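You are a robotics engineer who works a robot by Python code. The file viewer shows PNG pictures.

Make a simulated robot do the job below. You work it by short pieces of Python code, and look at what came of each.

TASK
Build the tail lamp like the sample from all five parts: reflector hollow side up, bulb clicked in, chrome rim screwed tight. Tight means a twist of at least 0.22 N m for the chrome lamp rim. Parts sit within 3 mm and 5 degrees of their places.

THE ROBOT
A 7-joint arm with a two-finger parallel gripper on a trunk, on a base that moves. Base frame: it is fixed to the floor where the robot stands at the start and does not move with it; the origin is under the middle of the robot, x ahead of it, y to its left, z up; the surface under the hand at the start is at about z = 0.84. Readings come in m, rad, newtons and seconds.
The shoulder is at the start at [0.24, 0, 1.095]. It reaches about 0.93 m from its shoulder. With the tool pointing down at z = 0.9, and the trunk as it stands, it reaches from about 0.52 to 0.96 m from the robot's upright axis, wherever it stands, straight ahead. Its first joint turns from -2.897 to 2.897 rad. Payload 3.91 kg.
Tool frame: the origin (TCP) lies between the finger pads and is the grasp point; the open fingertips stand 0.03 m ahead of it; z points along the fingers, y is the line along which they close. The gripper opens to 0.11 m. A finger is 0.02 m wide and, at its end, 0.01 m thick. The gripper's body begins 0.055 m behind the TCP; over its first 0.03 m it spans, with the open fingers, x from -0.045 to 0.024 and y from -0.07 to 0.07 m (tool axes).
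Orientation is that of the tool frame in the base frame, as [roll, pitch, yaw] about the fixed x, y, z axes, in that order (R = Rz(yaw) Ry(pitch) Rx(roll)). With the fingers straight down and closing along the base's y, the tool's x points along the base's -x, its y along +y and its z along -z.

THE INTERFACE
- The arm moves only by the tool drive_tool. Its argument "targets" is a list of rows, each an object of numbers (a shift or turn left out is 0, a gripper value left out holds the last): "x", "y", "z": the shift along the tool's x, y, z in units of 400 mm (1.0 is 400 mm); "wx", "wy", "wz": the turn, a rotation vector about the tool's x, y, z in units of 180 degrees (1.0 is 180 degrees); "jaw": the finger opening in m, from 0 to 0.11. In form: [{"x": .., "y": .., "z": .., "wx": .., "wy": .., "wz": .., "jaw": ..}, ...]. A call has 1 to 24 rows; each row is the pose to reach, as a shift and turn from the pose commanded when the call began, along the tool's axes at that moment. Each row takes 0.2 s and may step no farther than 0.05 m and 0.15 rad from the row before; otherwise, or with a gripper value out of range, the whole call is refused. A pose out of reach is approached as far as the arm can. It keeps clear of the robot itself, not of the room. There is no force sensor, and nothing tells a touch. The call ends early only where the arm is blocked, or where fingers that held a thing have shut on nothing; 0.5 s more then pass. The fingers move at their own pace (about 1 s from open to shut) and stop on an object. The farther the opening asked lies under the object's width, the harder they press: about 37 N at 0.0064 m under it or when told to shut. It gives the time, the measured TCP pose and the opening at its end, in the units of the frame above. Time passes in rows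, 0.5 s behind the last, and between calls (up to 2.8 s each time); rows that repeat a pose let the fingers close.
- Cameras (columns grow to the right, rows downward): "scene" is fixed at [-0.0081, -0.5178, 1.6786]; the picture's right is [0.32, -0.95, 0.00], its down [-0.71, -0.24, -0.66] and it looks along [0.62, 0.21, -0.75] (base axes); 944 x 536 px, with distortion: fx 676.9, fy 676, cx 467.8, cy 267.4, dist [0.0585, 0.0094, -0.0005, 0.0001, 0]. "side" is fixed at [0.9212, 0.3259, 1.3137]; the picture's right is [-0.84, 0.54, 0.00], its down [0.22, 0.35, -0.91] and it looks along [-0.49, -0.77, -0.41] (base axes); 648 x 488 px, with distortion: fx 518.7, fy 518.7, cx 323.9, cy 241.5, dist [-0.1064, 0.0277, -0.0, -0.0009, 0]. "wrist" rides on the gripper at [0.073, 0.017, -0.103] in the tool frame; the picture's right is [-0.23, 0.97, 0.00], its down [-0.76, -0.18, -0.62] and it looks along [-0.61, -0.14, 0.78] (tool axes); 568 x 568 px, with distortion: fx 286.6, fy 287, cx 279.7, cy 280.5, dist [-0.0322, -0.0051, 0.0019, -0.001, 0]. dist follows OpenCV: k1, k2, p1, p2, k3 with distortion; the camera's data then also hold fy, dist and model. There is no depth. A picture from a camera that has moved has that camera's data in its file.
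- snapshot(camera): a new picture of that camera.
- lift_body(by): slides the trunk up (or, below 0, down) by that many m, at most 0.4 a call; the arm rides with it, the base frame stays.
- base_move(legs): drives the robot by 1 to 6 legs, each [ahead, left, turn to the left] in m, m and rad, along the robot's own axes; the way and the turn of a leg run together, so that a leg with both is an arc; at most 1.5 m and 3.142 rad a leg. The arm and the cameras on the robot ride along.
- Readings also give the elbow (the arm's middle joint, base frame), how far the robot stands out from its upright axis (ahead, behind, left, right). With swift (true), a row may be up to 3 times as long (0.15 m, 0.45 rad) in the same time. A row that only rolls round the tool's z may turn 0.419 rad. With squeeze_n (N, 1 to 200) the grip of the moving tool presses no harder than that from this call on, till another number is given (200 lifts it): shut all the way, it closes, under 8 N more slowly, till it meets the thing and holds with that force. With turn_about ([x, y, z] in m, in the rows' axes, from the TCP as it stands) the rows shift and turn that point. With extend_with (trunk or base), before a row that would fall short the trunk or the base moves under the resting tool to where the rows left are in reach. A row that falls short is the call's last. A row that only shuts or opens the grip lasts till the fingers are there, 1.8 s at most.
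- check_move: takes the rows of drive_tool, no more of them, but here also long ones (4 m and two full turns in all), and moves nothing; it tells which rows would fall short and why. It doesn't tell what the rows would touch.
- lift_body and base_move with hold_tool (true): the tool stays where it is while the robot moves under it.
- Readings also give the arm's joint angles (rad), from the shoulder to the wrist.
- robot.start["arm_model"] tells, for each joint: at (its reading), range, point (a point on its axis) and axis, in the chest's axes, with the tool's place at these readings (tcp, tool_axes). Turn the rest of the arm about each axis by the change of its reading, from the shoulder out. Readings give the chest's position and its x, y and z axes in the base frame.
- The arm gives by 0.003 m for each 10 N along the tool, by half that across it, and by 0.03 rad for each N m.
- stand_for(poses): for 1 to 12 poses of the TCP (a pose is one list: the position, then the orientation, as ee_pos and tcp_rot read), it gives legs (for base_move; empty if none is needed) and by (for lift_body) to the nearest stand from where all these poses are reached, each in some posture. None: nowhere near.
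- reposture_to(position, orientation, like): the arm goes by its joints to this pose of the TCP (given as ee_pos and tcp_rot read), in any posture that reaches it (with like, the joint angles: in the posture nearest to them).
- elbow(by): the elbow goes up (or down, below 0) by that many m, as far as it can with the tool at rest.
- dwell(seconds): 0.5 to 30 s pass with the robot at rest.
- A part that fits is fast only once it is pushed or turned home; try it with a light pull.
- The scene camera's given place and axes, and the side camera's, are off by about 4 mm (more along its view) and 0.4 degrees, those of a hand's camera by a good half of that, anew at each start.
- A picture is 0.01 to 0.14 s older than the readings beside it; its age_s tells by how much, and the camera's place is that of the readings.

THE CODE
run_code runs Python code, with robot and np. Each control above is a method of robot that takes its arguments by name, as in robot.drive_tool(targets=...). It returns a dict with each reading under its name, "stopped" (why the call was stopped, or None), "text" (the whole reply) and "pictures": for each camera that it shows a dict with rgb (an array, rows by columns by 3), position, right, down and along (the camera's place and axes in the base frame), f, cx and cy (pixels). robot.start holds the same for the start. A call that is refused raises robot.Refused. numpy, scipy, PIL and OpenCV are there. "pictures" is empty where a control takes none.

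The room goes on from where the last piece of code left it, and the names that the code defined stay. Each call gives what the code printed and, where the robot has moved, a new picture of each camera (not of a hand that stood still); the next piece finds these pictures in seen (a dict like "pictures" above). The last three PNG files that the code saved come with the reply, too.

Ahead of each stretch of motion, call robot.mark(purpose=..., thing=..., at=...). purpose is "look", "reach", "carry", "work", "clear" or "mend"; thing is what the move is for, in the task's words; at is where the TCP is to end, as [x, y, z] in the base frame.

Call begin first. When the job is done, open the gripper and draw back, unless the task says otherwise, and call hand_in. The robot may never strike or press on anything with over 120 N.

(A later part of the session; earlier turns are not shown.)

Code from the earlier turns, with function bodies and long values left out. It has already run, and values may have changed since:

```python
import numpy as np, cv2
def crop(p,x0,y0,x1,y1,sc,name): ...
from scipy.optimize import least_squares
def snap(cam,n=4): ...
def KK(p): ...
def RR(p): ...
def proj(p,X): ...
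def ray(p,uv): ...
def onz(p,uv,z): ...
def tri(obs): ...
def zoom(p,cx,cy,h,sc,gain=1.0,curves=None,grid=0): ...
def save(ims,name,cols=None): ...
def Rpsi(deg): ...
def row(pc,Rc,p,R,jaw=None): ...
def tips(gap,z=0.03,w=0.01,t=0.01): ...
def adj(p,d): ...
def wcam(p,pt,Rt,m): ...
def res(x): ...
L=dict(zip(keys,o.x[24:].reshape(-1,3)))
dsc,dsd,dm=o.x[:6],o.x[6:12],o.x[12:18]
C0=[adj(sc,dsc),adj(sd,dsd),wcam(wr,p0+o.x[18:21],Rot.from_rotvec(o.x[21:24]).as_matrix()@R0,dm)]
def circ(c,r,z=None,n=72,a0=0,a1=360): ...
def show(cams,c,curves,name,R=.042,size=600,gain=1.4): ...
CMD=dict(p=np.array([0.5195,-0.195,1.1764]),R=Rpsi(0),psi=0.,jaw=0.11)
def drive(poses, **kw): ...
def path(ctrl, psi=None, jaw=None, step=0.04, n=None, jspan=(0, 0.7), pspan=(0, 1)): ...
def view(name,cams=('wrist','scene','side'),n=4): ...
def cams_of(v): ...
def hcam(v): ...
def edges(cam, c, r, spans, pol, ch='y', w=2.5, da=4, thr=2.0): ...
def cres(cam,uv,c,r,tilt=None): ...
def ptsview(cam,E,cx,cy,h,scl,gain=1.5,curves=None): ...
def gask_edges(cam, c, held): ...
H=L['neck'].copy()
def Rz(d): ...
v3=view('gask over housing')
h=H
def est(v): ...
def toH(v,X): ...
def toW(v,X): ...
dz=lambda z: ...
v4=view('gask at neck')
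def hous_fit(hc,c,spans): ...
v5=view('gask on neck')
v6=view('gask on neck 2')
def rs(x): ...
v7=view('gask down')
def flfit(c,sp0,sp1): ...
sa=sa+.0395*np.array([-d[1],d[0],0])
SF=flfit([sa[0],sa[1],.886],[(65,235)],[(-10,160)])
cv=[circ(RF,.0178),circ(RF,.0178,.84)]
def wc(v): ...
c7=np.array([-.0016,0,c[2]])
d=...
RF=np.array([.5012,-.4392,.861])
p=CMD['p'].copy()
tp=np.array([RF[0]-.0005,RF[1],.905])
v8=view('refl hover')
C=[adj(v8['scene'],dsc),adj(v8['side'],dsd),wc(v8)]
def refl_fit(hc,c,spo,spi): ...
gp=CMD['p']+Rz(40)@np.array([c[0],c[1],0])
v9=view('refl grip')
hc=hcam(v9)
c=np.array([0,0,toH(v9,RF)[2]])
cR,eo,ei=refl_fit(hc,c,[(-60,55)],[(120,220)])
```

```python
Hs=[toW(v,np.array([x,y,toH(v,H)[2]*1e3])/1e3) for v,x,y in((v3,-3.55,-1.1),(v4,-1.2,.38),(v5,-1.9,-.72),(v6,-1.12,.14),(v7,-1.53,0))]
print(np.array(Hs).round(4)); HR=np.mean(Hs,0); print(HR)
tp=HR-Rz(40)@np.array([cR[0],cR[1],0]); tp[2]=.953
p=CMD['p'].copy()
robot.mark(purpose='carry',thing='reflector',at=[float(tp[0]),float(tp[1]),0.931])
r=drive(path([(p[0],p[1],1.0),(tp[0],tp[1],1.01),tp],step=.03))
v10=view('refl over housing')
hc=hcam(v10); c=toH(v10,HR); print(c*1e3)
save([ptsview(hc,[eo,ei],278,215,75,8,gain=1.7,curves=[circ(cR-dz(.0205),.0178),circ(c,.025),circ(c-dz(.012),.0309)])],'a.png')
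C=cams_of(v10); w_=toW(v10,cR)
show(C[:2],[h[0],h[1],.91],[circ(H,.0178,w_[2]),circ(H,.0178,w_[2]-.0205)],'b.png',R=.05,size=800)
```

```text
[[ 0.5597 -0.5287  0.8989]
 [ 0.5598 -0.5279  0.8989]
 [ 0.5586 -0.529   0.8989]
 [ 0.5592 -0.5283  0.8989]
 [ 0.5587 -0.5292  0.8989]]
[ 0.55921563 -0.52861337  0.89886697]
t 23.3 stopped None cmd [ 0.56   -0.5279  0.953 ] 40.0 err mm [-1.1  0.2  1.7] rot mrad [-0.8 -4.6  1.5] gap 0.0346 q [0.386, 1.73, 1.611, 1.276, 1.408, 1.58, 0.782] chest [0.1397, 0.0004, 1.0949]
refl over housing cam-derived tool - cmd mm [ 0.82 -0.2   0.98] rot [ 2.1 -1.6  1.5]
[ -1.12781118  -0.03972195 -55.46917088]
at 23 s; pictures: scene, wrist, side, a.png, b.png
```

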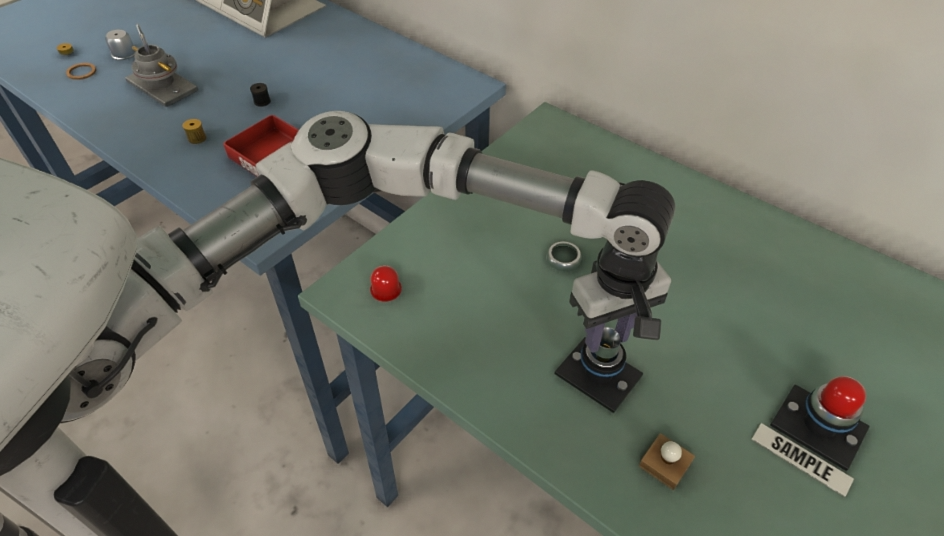

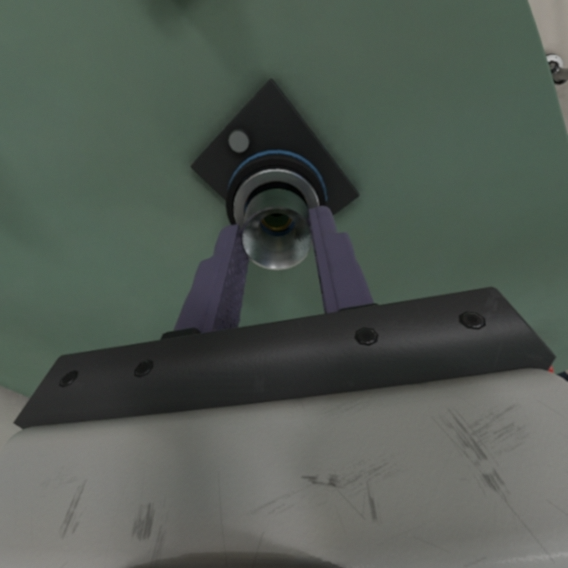

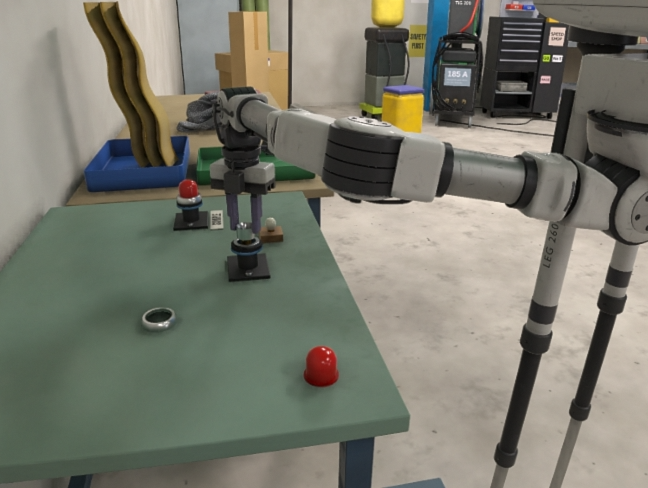

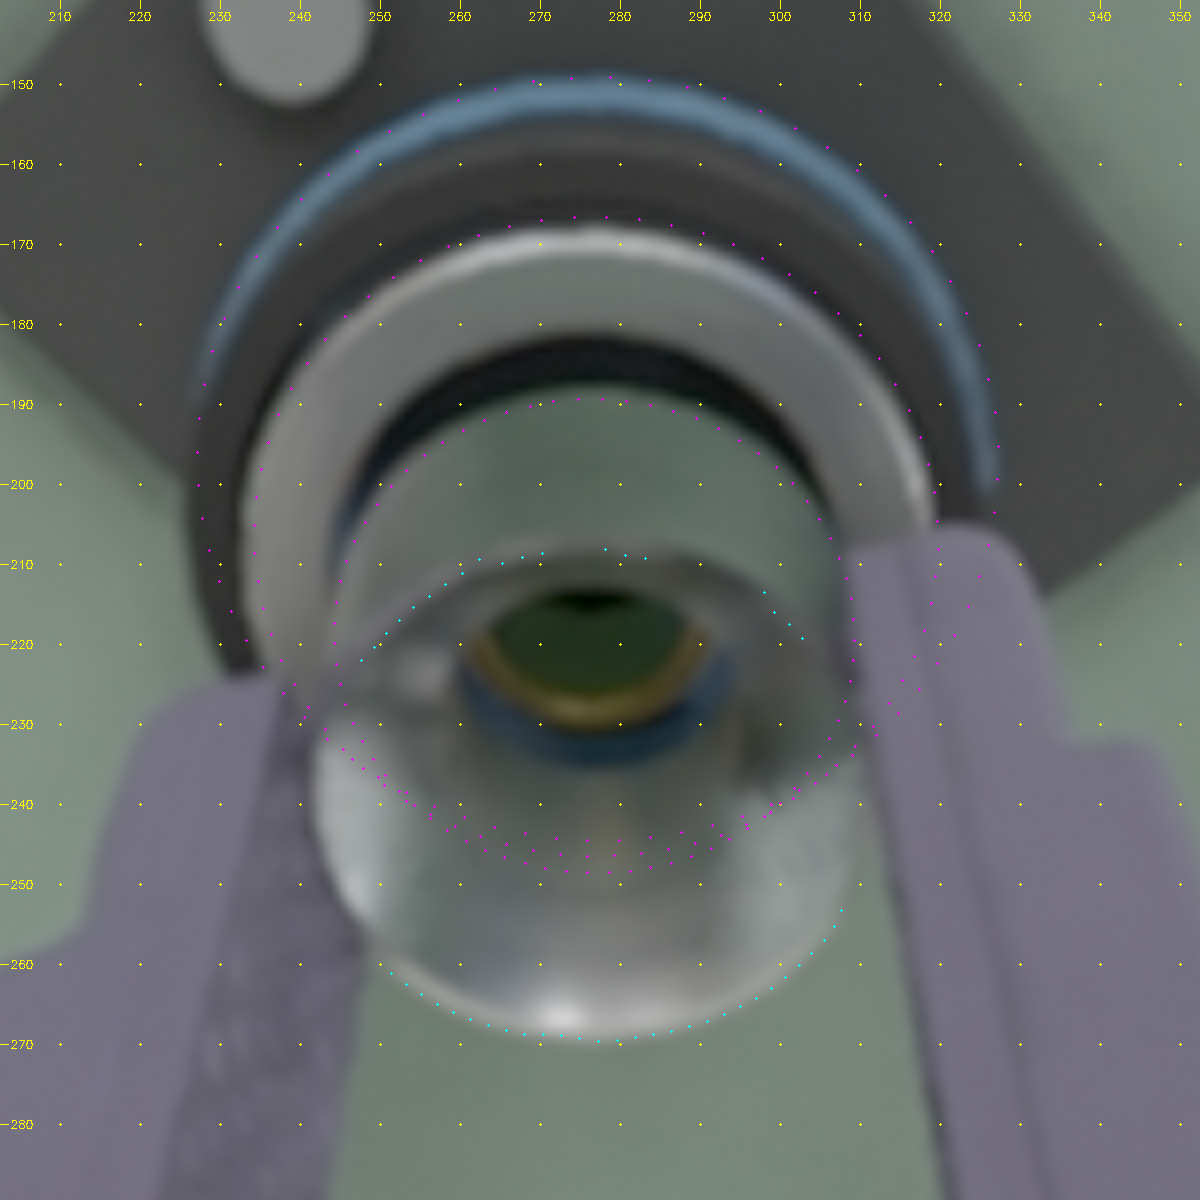

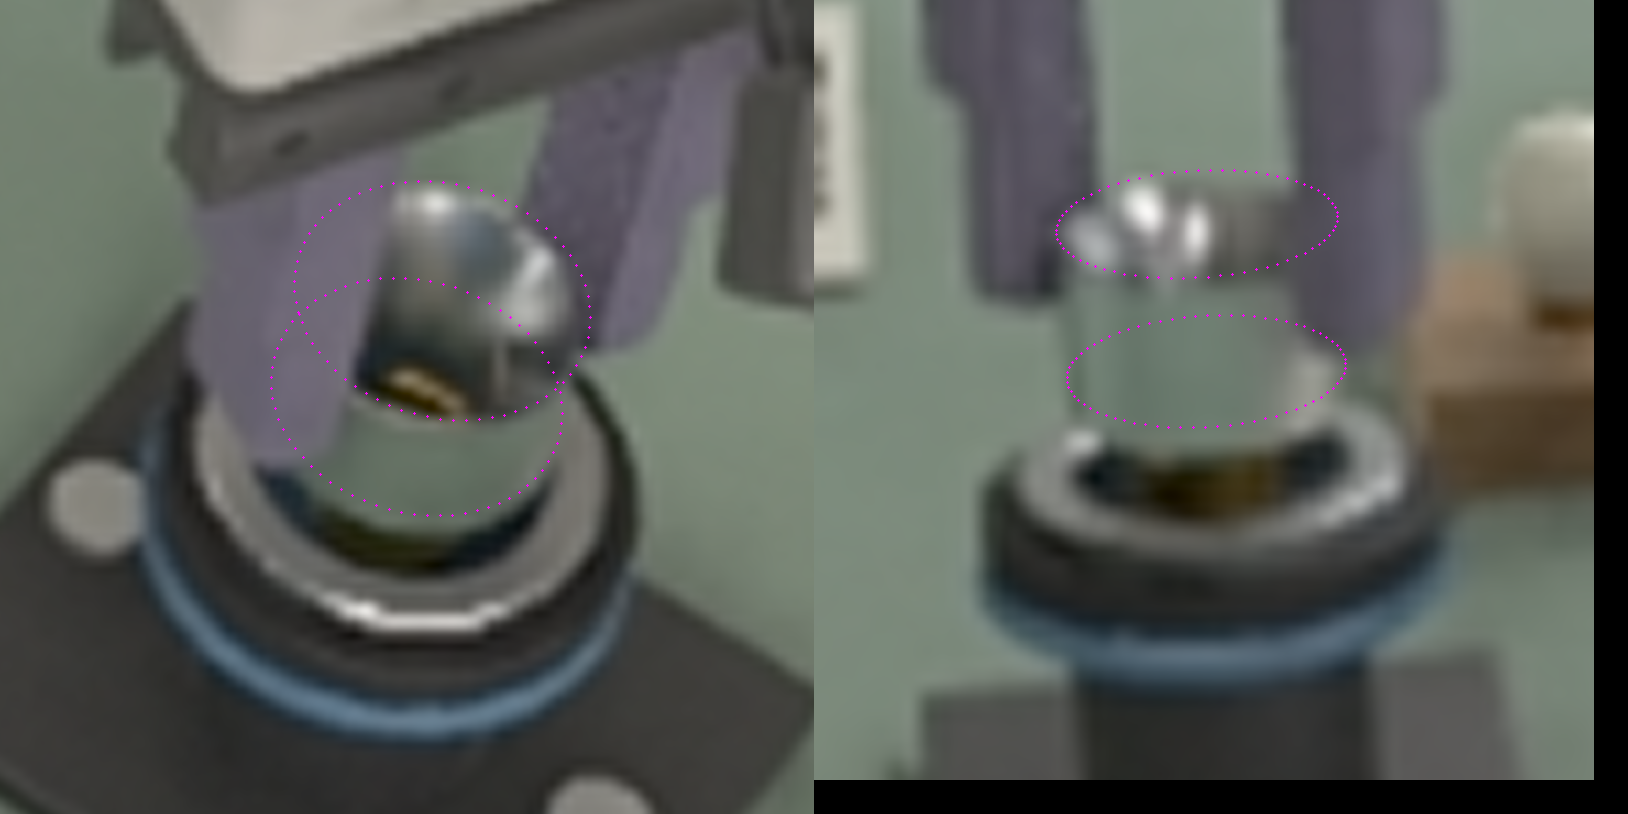

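```python
def hedges(v,spans,c=None):
    hc=hcam(v); c=toH(v,HR) if c is None else c
    spec=dict(ni=(0,.0183,1,'r',4),no=(0,.025,-1,'r',4),fl=(-.0135,.0309,-1,'b',4),so=(.0044,.0097,-1,'r',10),si=(.0044,.0077,1,'r',10))
    c=c.copy()
    for w in (4,2):
        HE={k:edges(hc,c+dz(spec[k][0]),spec[k][1],sp,spec[k][2],spec[k][3],da=spec[k][4],w=w,thr=2) for k,sp in spans.items()}
        o=least_squares(lambda x:np.concatenate([cres(hc,e,[x[0],x[1],c[2]+spec[k][0]],spec[k][1]) for k,e in HE.items()]),c[:2],x_scale=.001,loss='soft_l1',f_scale=.3); c[:2]=o.x
    b=c+Rz(v['cmd']['psi']).T@(BOLT)
    for w in (4,2):
        e=edges(hc,b,.007,[(0,350)],-1,'y',da=10,w=w,thr=6)
        o=least_squares(lambda x:cres(hc,e,[x[0],x[1],b[2]],x[2]),[b[0],b[1],.007],x_scale=.001,loss='soft_l1',f_scale=.3); b[:2]=o.x[:2]
    HE['bolt']=e
    v['HE']=HE; v['c']=c; return HE
BOLT=np.array([H[0]-L['bolt'][0],H[1]-L['bolt'][1],L['bolt'][2]-H[2]])
full=[(0,355)]
hedges(v3,dict(ni=[(-110,75)],no=[(135,210)],fl=[(90,245)],so=full,si=full))
hedges(v4,dict(ni=full,fl=[(115,225)],so=full,si=full))
hedges(v5,dict(ni=full,fl=[(115,225)],so=full,si=full))
hedges(v6,dict(ni=full,fl=[(115,225)],so=full,si=full))
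hedges(v7,dict(ni=full,no=full,fl=[(115,225)],so=full,si=full))
hedges(v10,dict(ni=[(110,230)],no=[(85,275)],fl=[(95,235)]))
HV=[v3,v4,v5,v6,v7,v10]
def shape(s): return dict(ni=([0,0,0],s[0]),no=([0,0,s[1]],s[2]),fl=([0,0,s[3]],s[4]),so=([0,0,s[5]],s[6]),si=([0,0,s[5]],s[7]),bolt=(s[8:11],s[11]))
def vres(v,c,sh):
    Rh=(est(v)[1]@Rpsi(0).T); hc=hcam(v); ax=Rh.T@[0,0,1]; tilt=[-ax[1],ax[0]]
    r=[cres(hc,e,c+Rh.T@np.array(sh[k][0]),sh[k][1],tilt)/.4 for k,e in v['HE'].items()]
    return np.concatenate(r)
def joint():
    def rs(x):
        sh=shape(x[:12]); Hw=x[12:15]; r=[[(Hw[2]-.8989)/.0007,x[1]/.0005,(x[5]-.0044)/.0005,(x[10]-BOLT[2])/.0005]]
        for v,c in zip(HV,x[15:].reshape(-1,3)): r+=[vres(v,c,sh),(c-toH(v,Hw))/.0005]
        return np.concatenate(r)
    x0=np.r_[.0183,0,.025,-.0135,.0309,.0044,.0097,.0077,BOLT,.007,HR,np.concatenate([v['c'] for v in HV])]
    o=least_squares(rs,x0,x_scale=.001,loss='soft_l1',f_scale=1.5)
    print((o.x[:15]*1e3).round(2),o.fun.std())
    for v,c in zip(HV,o.x[15:].reshape(-1,3)): v['c']=c; print(v['name'],(c*1e3).round(2),'tcp-cmd',((o.x[12:15]-Rz(v['cmd']['psi'])@c-v['cmd']['p'])*1e3).round(2))
    return shape(o.x[:12]),o.x[12:15]
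SH,HW=joint()
eb=edges(hc,cR-dz(.022),.0178,[(110,230)],-1,'y'); et=edges(hc,cR,.0178,[(-100,50)],-1,'r'); eh=edges(hc,cR-dz(.022),.0105,[(-60,40)],1,'r',w=3,da=8)
o=least_squares(lambda x:np.r_[cres(hc,eb,[x[0],x[1],cR[2]-.022],x[2]),cres(hc,et,[x[0],x[1],cR[2]],x[2]),cres(hc,eh,[x[0],x[1],cR[2]-.022],x[3])],[-.001,0,.0178,.0105],x_scale=.001,loss='soft_l1',f_scale=.3);print(o.x*1e3,o.fun.std())
save([ptsview(hc,list(v10['HE'].values())+[eb,et,eh],275,200,80,7)],'a.png')
```

```text
[  18.43    0.12   25.11  -14.43   31.09    3.91    9.69    7.74  -13.32  -35.3   -48.11    6.63  559.42 -528.65  898.9 ] 0.6738008580256004
gask over housing [ -3.54  -1.16 -55.08] tcp-cmd [ 1.11  0.89 -1.02]
gask at neck [ -1.25   0.38 -33.66] tcp-cmd [ 1.14 -0.06  0.36]
gask on neck [ -1.68  -0.87 -30.14] tcp-cmd [0.67 0.57 4.05]
gask on neck 2 [ -1.27   0.17 -29.16] tcp-cmd [0.57 0.05 0.06]
gask down [ -1.21  -0.09 -21.89] tcp-cmd [0.27 0.   2.29]
refl over housing [ -0.66  -0.76 -54.21] tcp-cmd [-0.6   0.24  0.12]
[-1.12159315  0.01653416 17.85137937 10.19372261] 0.6016890607475726
at 23 s; pictures: a.png
```

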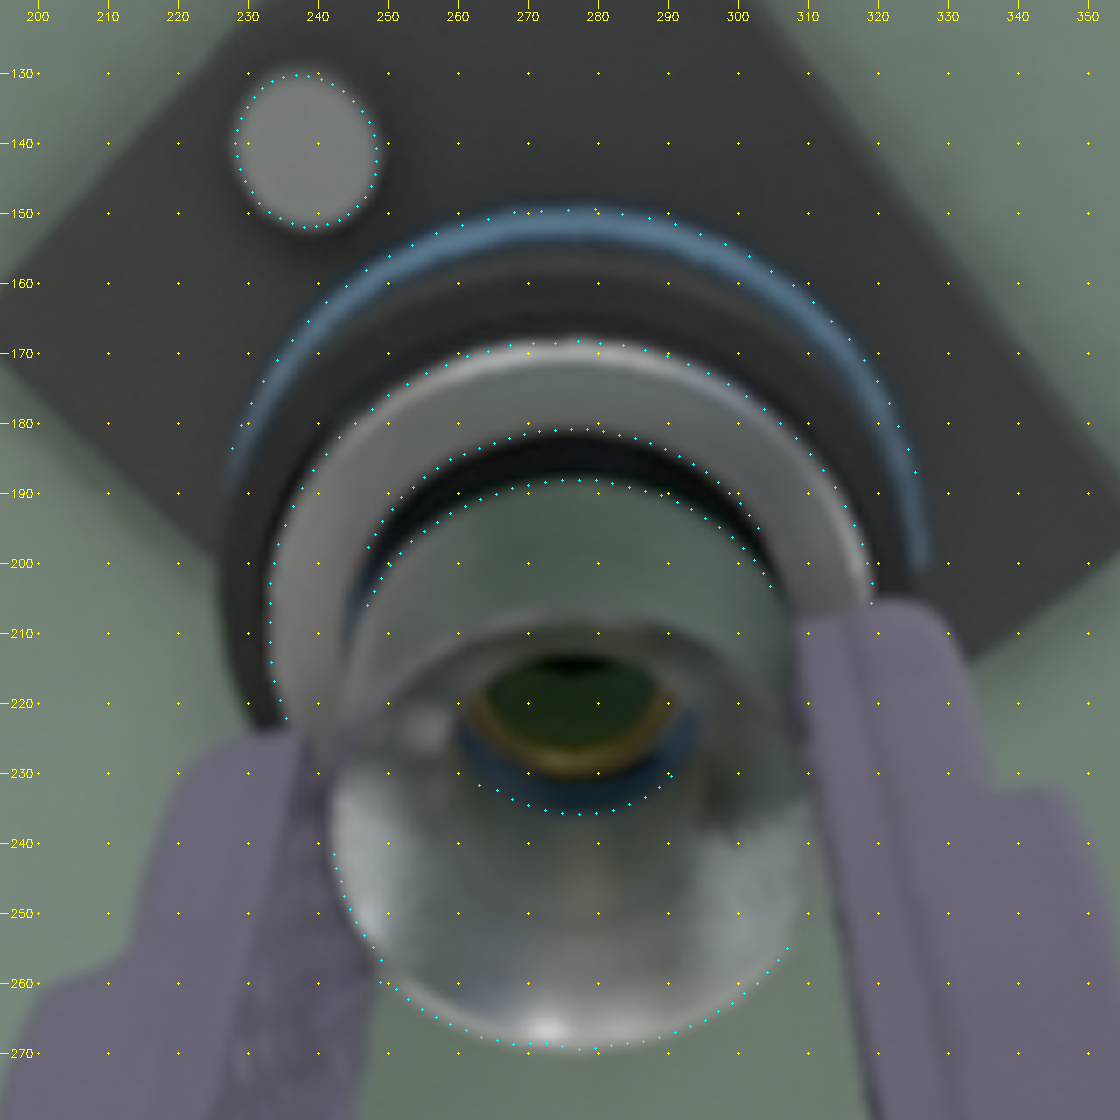

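```python
def locate(v,spans,prior=True):
    hedges(v,spans)
    o=least_squares(lambda c:np.r_[vres(v,c,SH),(c-toH(v,HW))/.0006],v['c'],x_scale=.001,loss='soft_l1',f_scale=1.5)
    v['c']=o.x; print(v['name'],'housing in hand',(o.x*1e3).round(2),'rms',o.fun.std().round(2),'tcp-cmd',((HW-Rz(v['cmd']['psi'])@o.x-v['cmd']['p'])*1e3).round(2)); return o.x
tp=CMD['p']+Rz(40)@np.array([.0006,-.0007,0])
r=drive([(np.r_[tp[:2],z],40,None) for z in (.951,.948,.946,.9445)])
v11=view('refl at socket')
locate(v11,dict(no=[(85,270)],fl=[(100,230)]))
save([ptsview(hcam(v11),list(v11['HE'].values())+[eb,et,eh],275,210,70,8)],'a.png')
```

```text
t 24.3 stopped None cmd [ 0.561  -0.528   0.9445] 40 err mm [-0.8 -0.6  2.4] rot mrad [-1.5 -3.8  1.5] gap 0.0346 q [0.384, 1.721, 1.616, 1.276, 1.415, 1.569, 0.784] chest [0.1395, 0.0007, 1.095]
refl at socket cam-derived tool - cmd mm [0.74 0.6  2.52] rot [-1.3 -0.9  1.5]
refl at socket housing in hand [ -2.19   0.07 -48.4 ] rms 0.4 tcp-cmd [0.19 0.74 2.8 ]
at 24 s; pictures: scene, wrist, side, a.png
```

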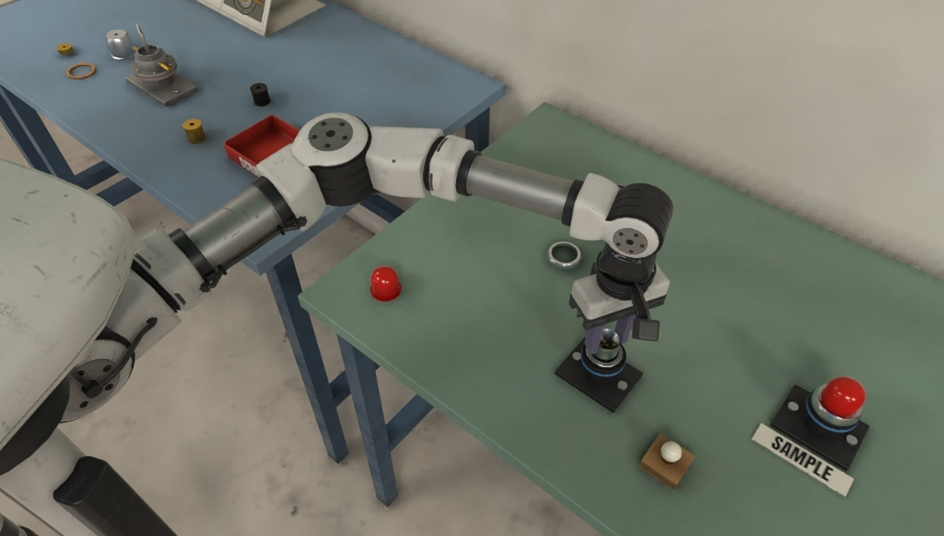

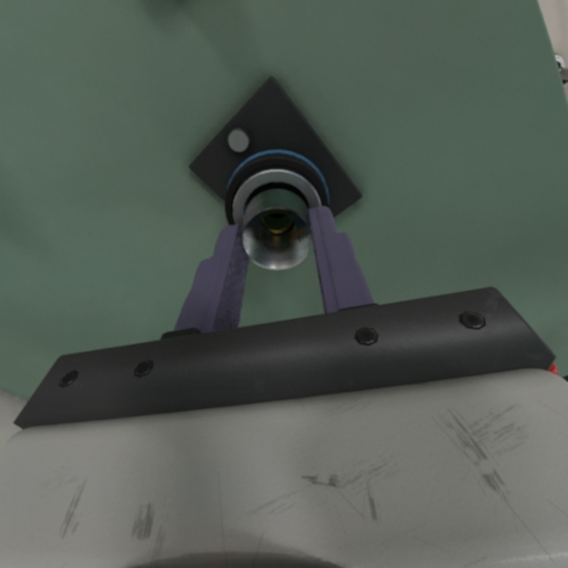

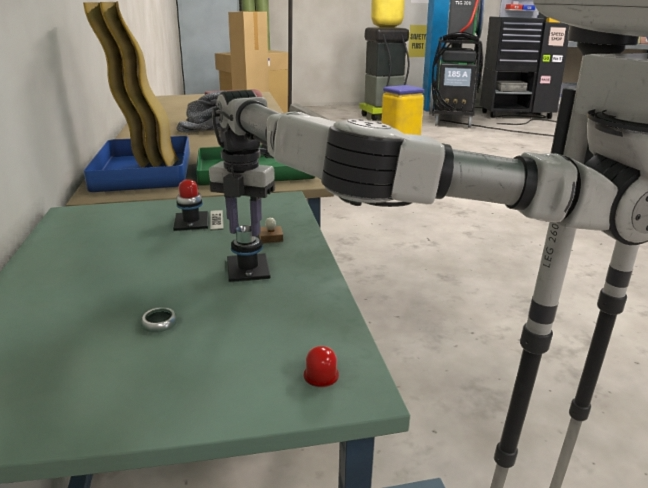

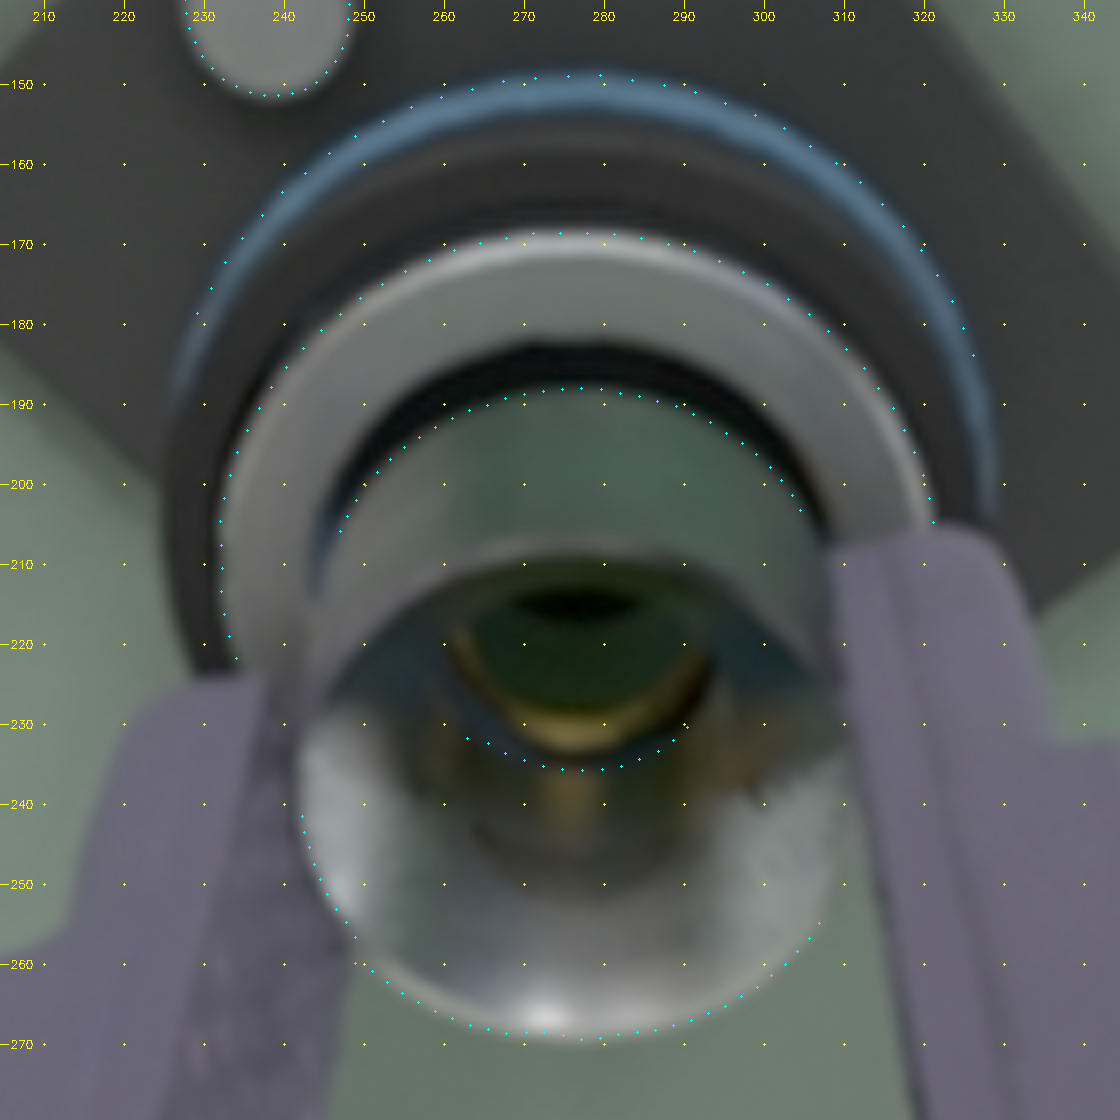

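```python
tp=CMD['p']+Rz(40)@np.array([-.0011,0,0])
r=drive([(np.r_[tp[:2],z],40,None) for z in (.946,.9465)])
v12=view('refl at socket 2')
locate(v12,dict(no=[(85,270)],fl=[(100,230)]))
save([ptsview(hcam(v12),list(v12['HE'].values())+[eb,et,eh],275,210,70,8)],'a.png')
```

```text
t 24.8 stopped None cmd [ 0.5601 -0.5287  0.9465] 40 err mm [-0.2  0.   0.4] rot mrad [ 0.1 -2.6  2.5] gap 0.0346 q [0.386, 1.723, 1.618, 1.276, 1.415, 1.571, 0.782] chest [0.1397, 0.0005, 1.0948]
refl at socket 2 cam-derived tool - cmd mm [0.18 0.29 1.74] rot [ 1.1 -0.1  2.1]
refl at socket 2 housing in hand [ -2.03   0.03 -48.55] rms 0.47 tcp-cmd [0.89 1.38 0.96]
at 25 s; pictures: scene, wrist, side, a.png
```

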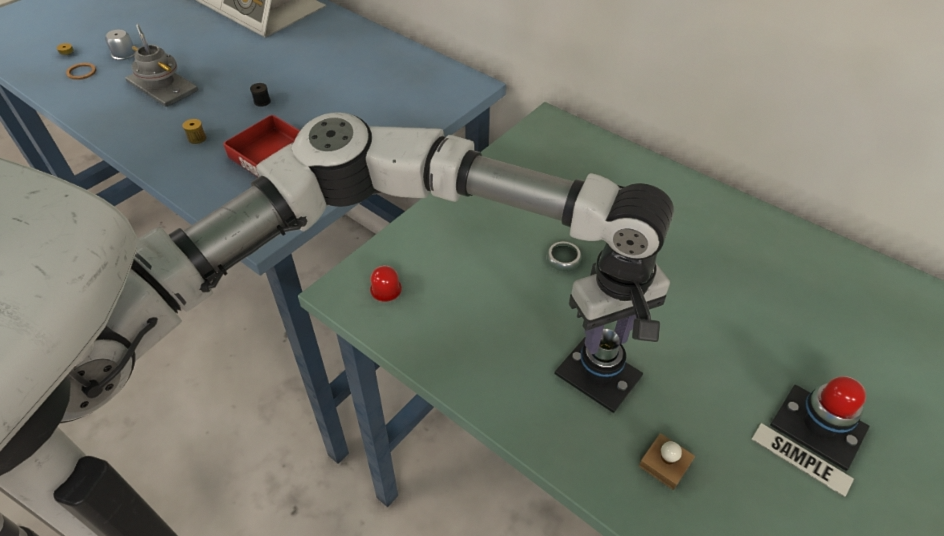

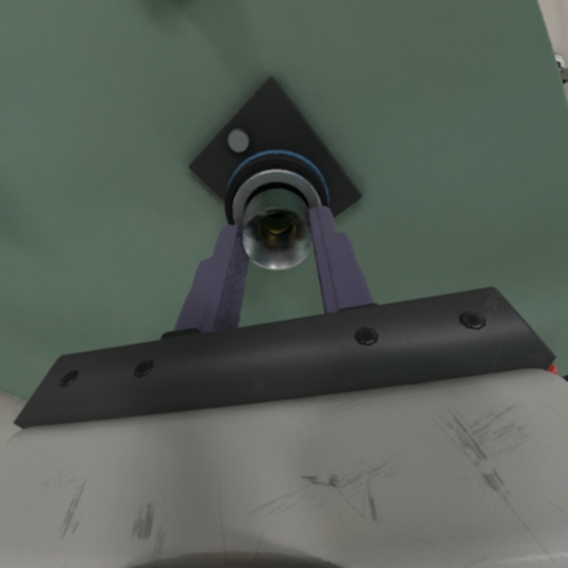

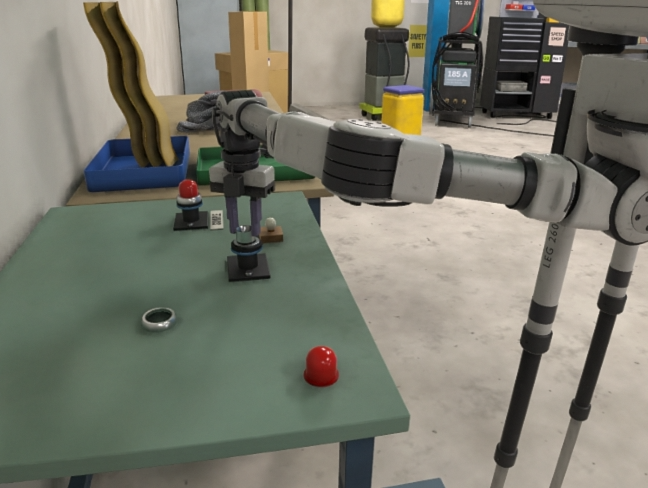

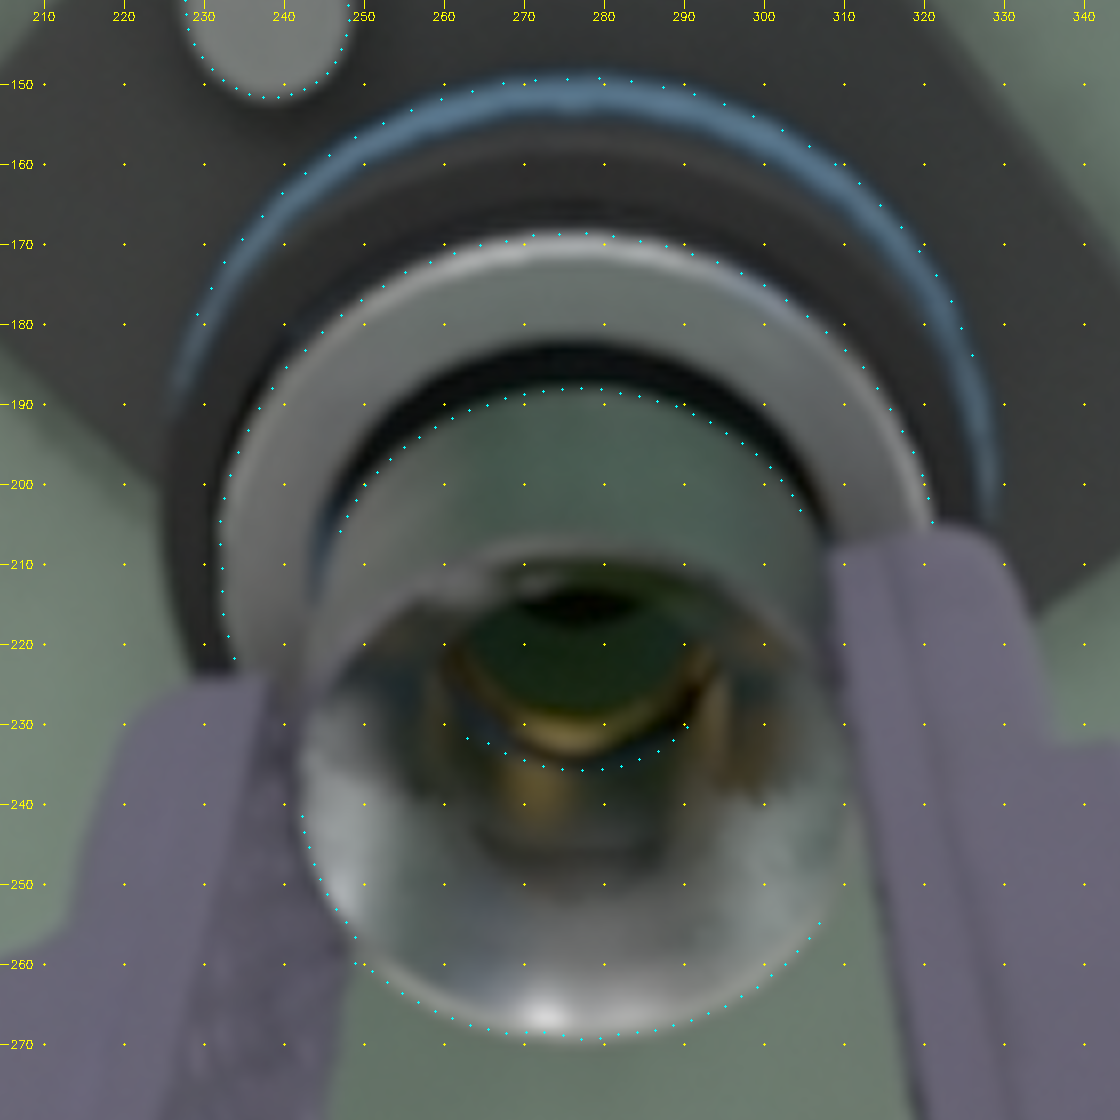

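```python
tp=CMD['p']+Rz(40)@np.array([-.0009,0,0])
r=drive([(np.r_[tp[:2],z],40,None) for z in (.947,)])
v13=view('refl at socket 3')
locate(v13,dict(no=[(85,270)],fl=[(100,230)]))
save([ptsview(hcam(v13),list(v13['HE'].values())+[eb,et,eh],275,210,70,8)],'a.png')
```

```text
t 25.3 stopped None cmd [ 0.5594 -0.5293  0.947 ] 40 err mm [-0.9  0.7 -0.3] rot mrad [ 1.4 -4.1  2.5] gap 0.0346 q [0.387, 1.723, 1.618, 1.279, 1.415, 1.571, 0.777] chest [0.1398, 0.0003, 1.0948]
refl at socket 3 cam-derived tool - cmd mm [-0.14  2.28 -0.23] rot [ 3.  -4.   2.3]
refl at socket 3 housing in hand [ -0.32  -0.64 -48.33] rms 0.49 tcp-cmd [-0.16  1.37  0.23]
at 25 s; pictures: scene, wrist, side, a.png
```

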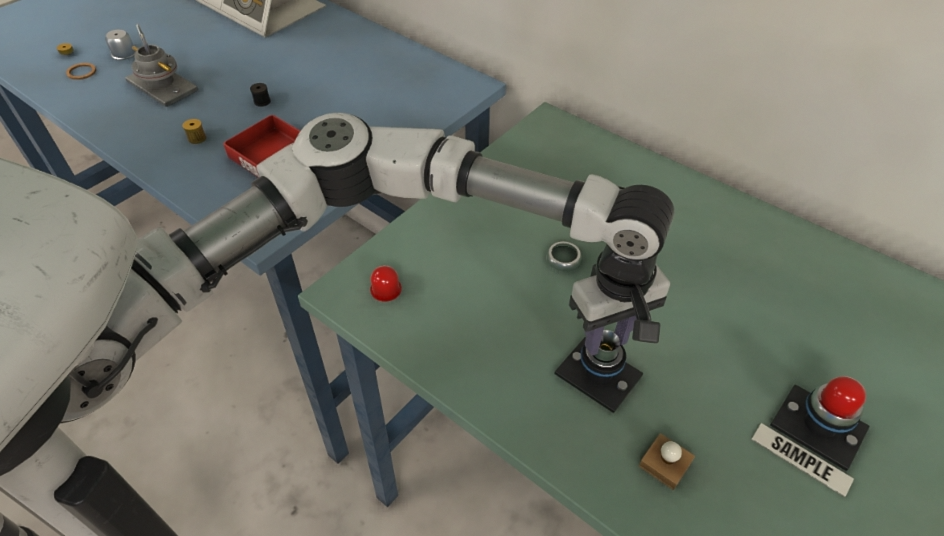

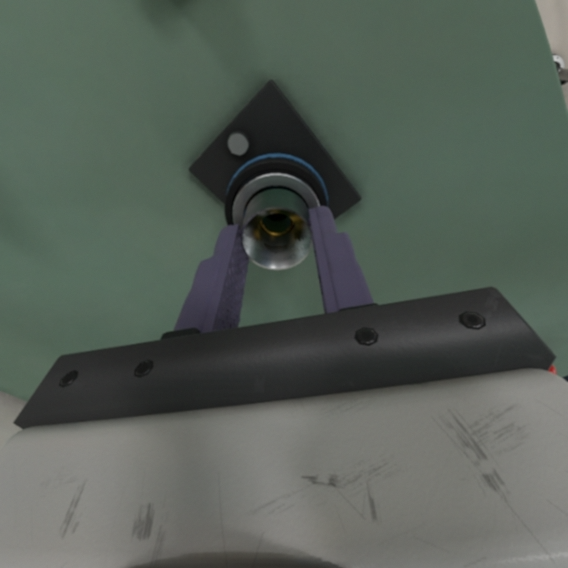

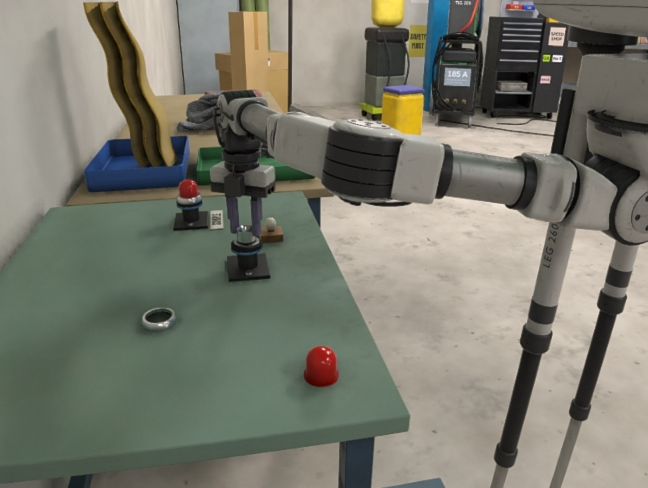

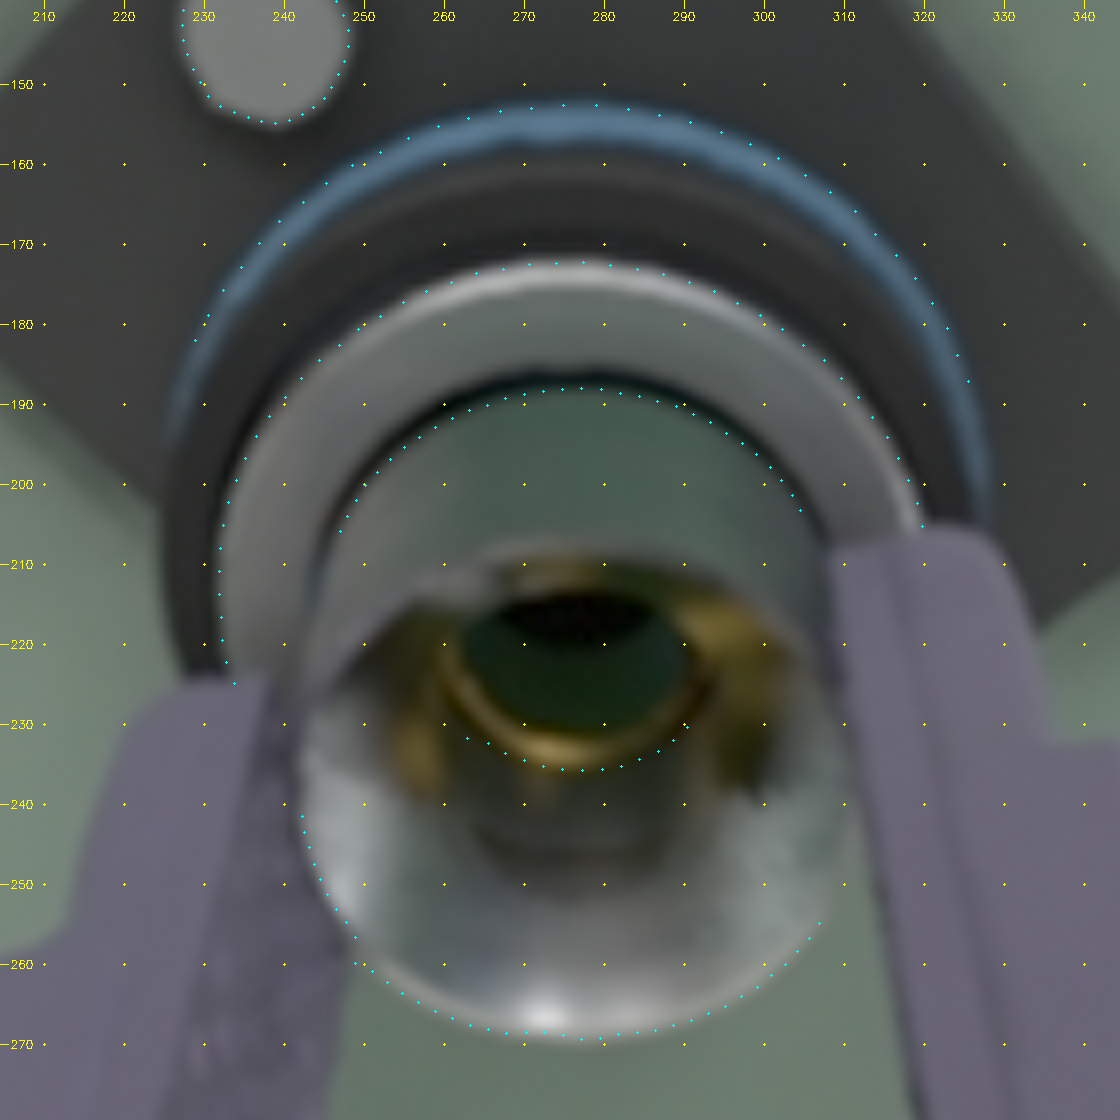

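```python
tp=CMD['p']+Rz(40)@np.array([.0005,-.0005,0])
r=drive([(np.r_[tp[:2],z],40,None) for z in (.9465,.9455,.9445,.9435)])
v14=view('refl at socket 4')
locate(v14,dict(no=[(85,270)],fl=[(100,230)]))
save([ptsview(hcam(v14),list(v14['HE'].values())+[eb,et,eh],275,210,70,8)],'a.png')
```

```text
t 26.3 stopped None cmd [ 0.5601 -0.5294  0.9435] 40 err mm [ 0.1 -0.6  1.7] rot mrad [ 0.8 -1.9  2.5] gap 0.0346 q [0.389, 1.717, 1.62, 1.272, 1.417, 1.567, 0.784] chest [0.1397, 0.0004, 1.0949]
refl at socket 4 cam-derived tool - cmd mm [-0.83  1.66 -0.95] rot [2.2 0.3 0.7]
refl at socket 4 housing in hand [ -0.09   0.53 -45.54] rms 0.42 tcp-cmd [-0.29  0.38  0.94]
at 26 s; pictures: scene, wrist, side, a.png
```

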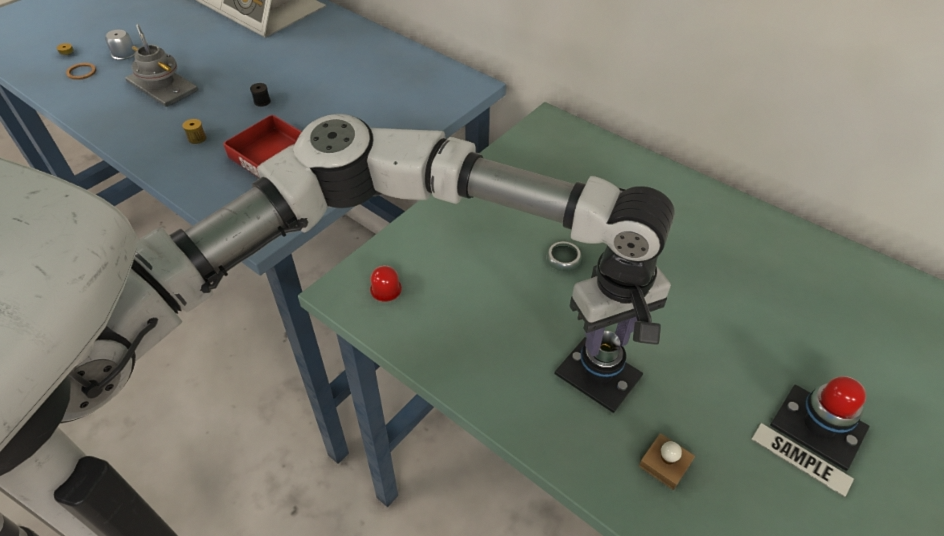

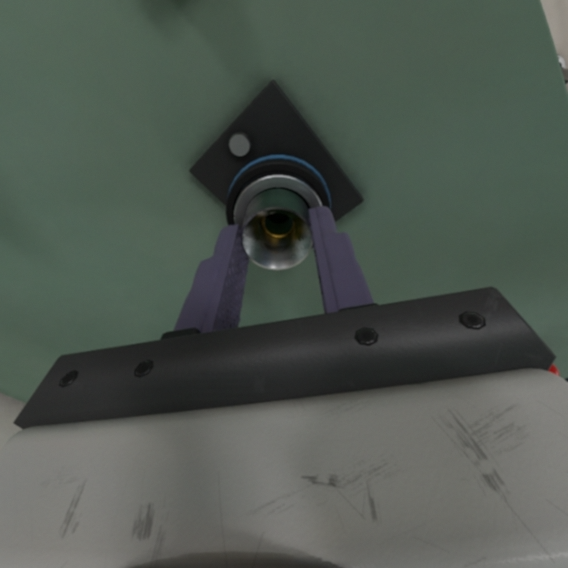

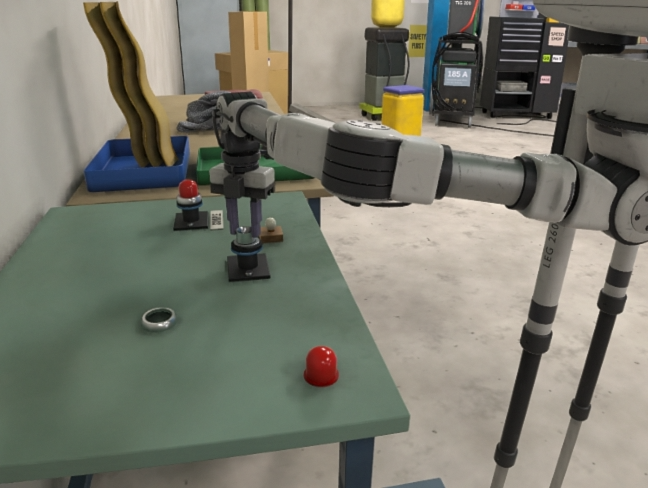

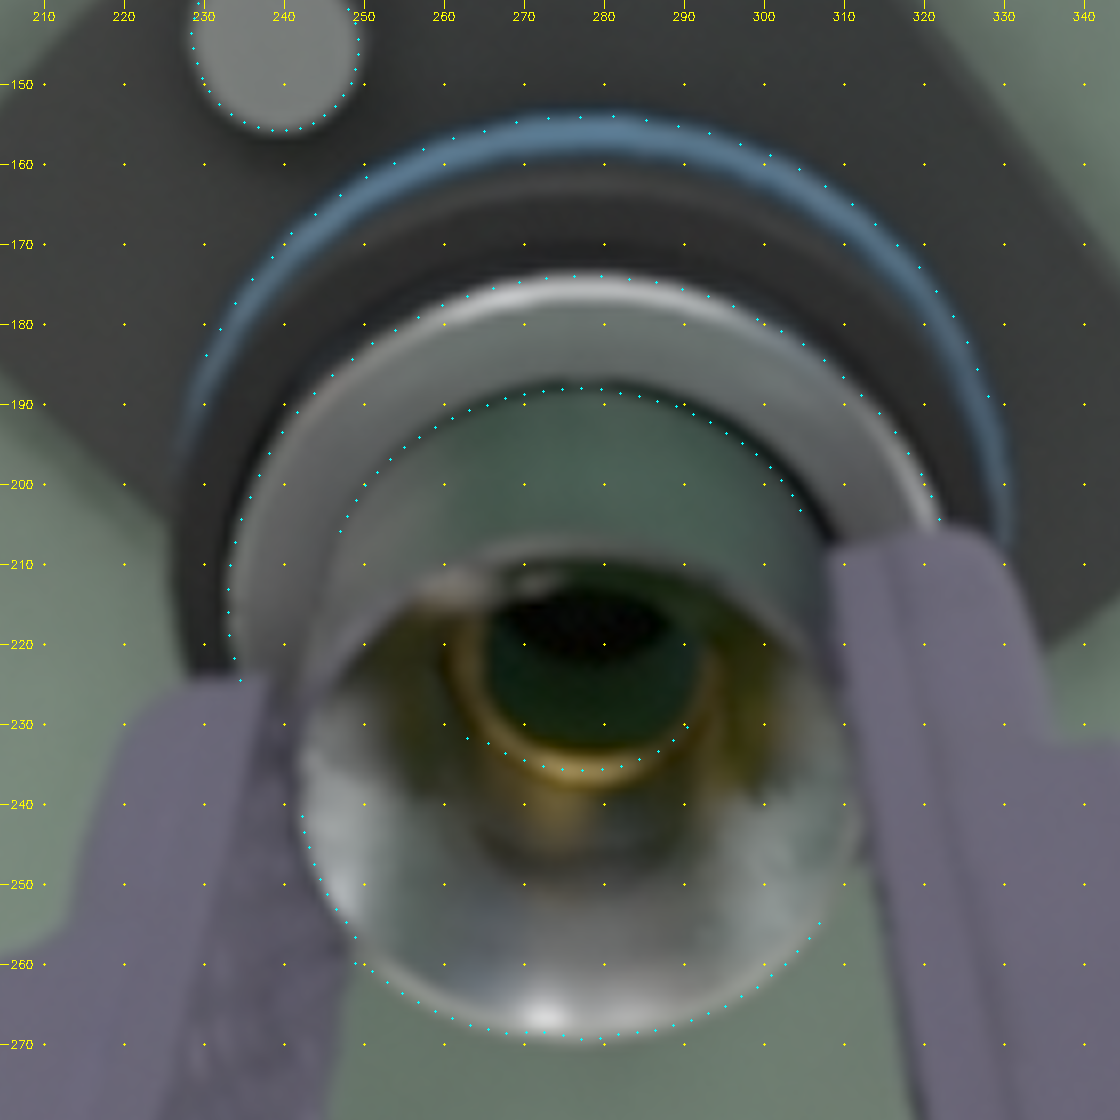

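```python
tp=CMD['p']+Rz(40)@np.array([.0004,.0003,0])
r=drive([(np.r_[tp[:2],z],40,None) for z in (.9425,.941,.9392)])
v15=view('refl in bore',cams=('wrist',),n=3)
c=locate(v15,dict(no=[(100,260)],fl=[(110,230)]))
if c[2]>-.0423:
    r=drive([(np.r_[tp[:2],z],40,None) for z in (.937,.934,.932,.931)])
    v15=view('refl seated')
    c=locate(v15,dict(no=[(100,255)],fl=[(110,230)]))
save([ptsview(hcam(v15),list(v15['HE'].values())+[eb,et,eh],275,215,70,8)],'a.png')
```

```text
t 27.3 stopped None cmd [ 0.5602 -0.5289  0.9392] 40 err mm [ 0.4 -1.4  0.4] rot mrad [ 0.1 -2.6  2.5] gap 0.0346 q [0.389, 1.712, 1.625, 1.276, 1.422, 1.56, 0.782] chest [0.1397, 0.0004, 1.0949]
refl in bore cam-derived tool - cmd mm [-0.35 -0.04  1.38] rot [ 1.9 -1.7  1.1]
refl in bore housing in hand [ -0.7    0.55 -41.02] rms 0.59 tcp-cmd [0.08 0.27 0.72]
t 28.2 stopped None cmd [ 0.5602 -0.5289  0.931 ] 40 err mm [-0.9 -1.5  1.3] rot mrad [ 3.8 -2.   2.5] gap 0.0346 q [0.393, 1.702, 1.634, 1.274, 1.428, 1.553, 0.78] chest [0.1395, 0.0006, 1.0949]
refl seated cam-derived tool - cmd mm [-0.46 -0.21  0.51] rot [ 2.7 -1.8  1.7]
refl seated housing in hand [  0.18   0.45 -33.03] rms 0.47 tcp-cmd [-0.67 -0.21  0.94]
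at 28 s; pictures: scene, wrist, side, a.png
```

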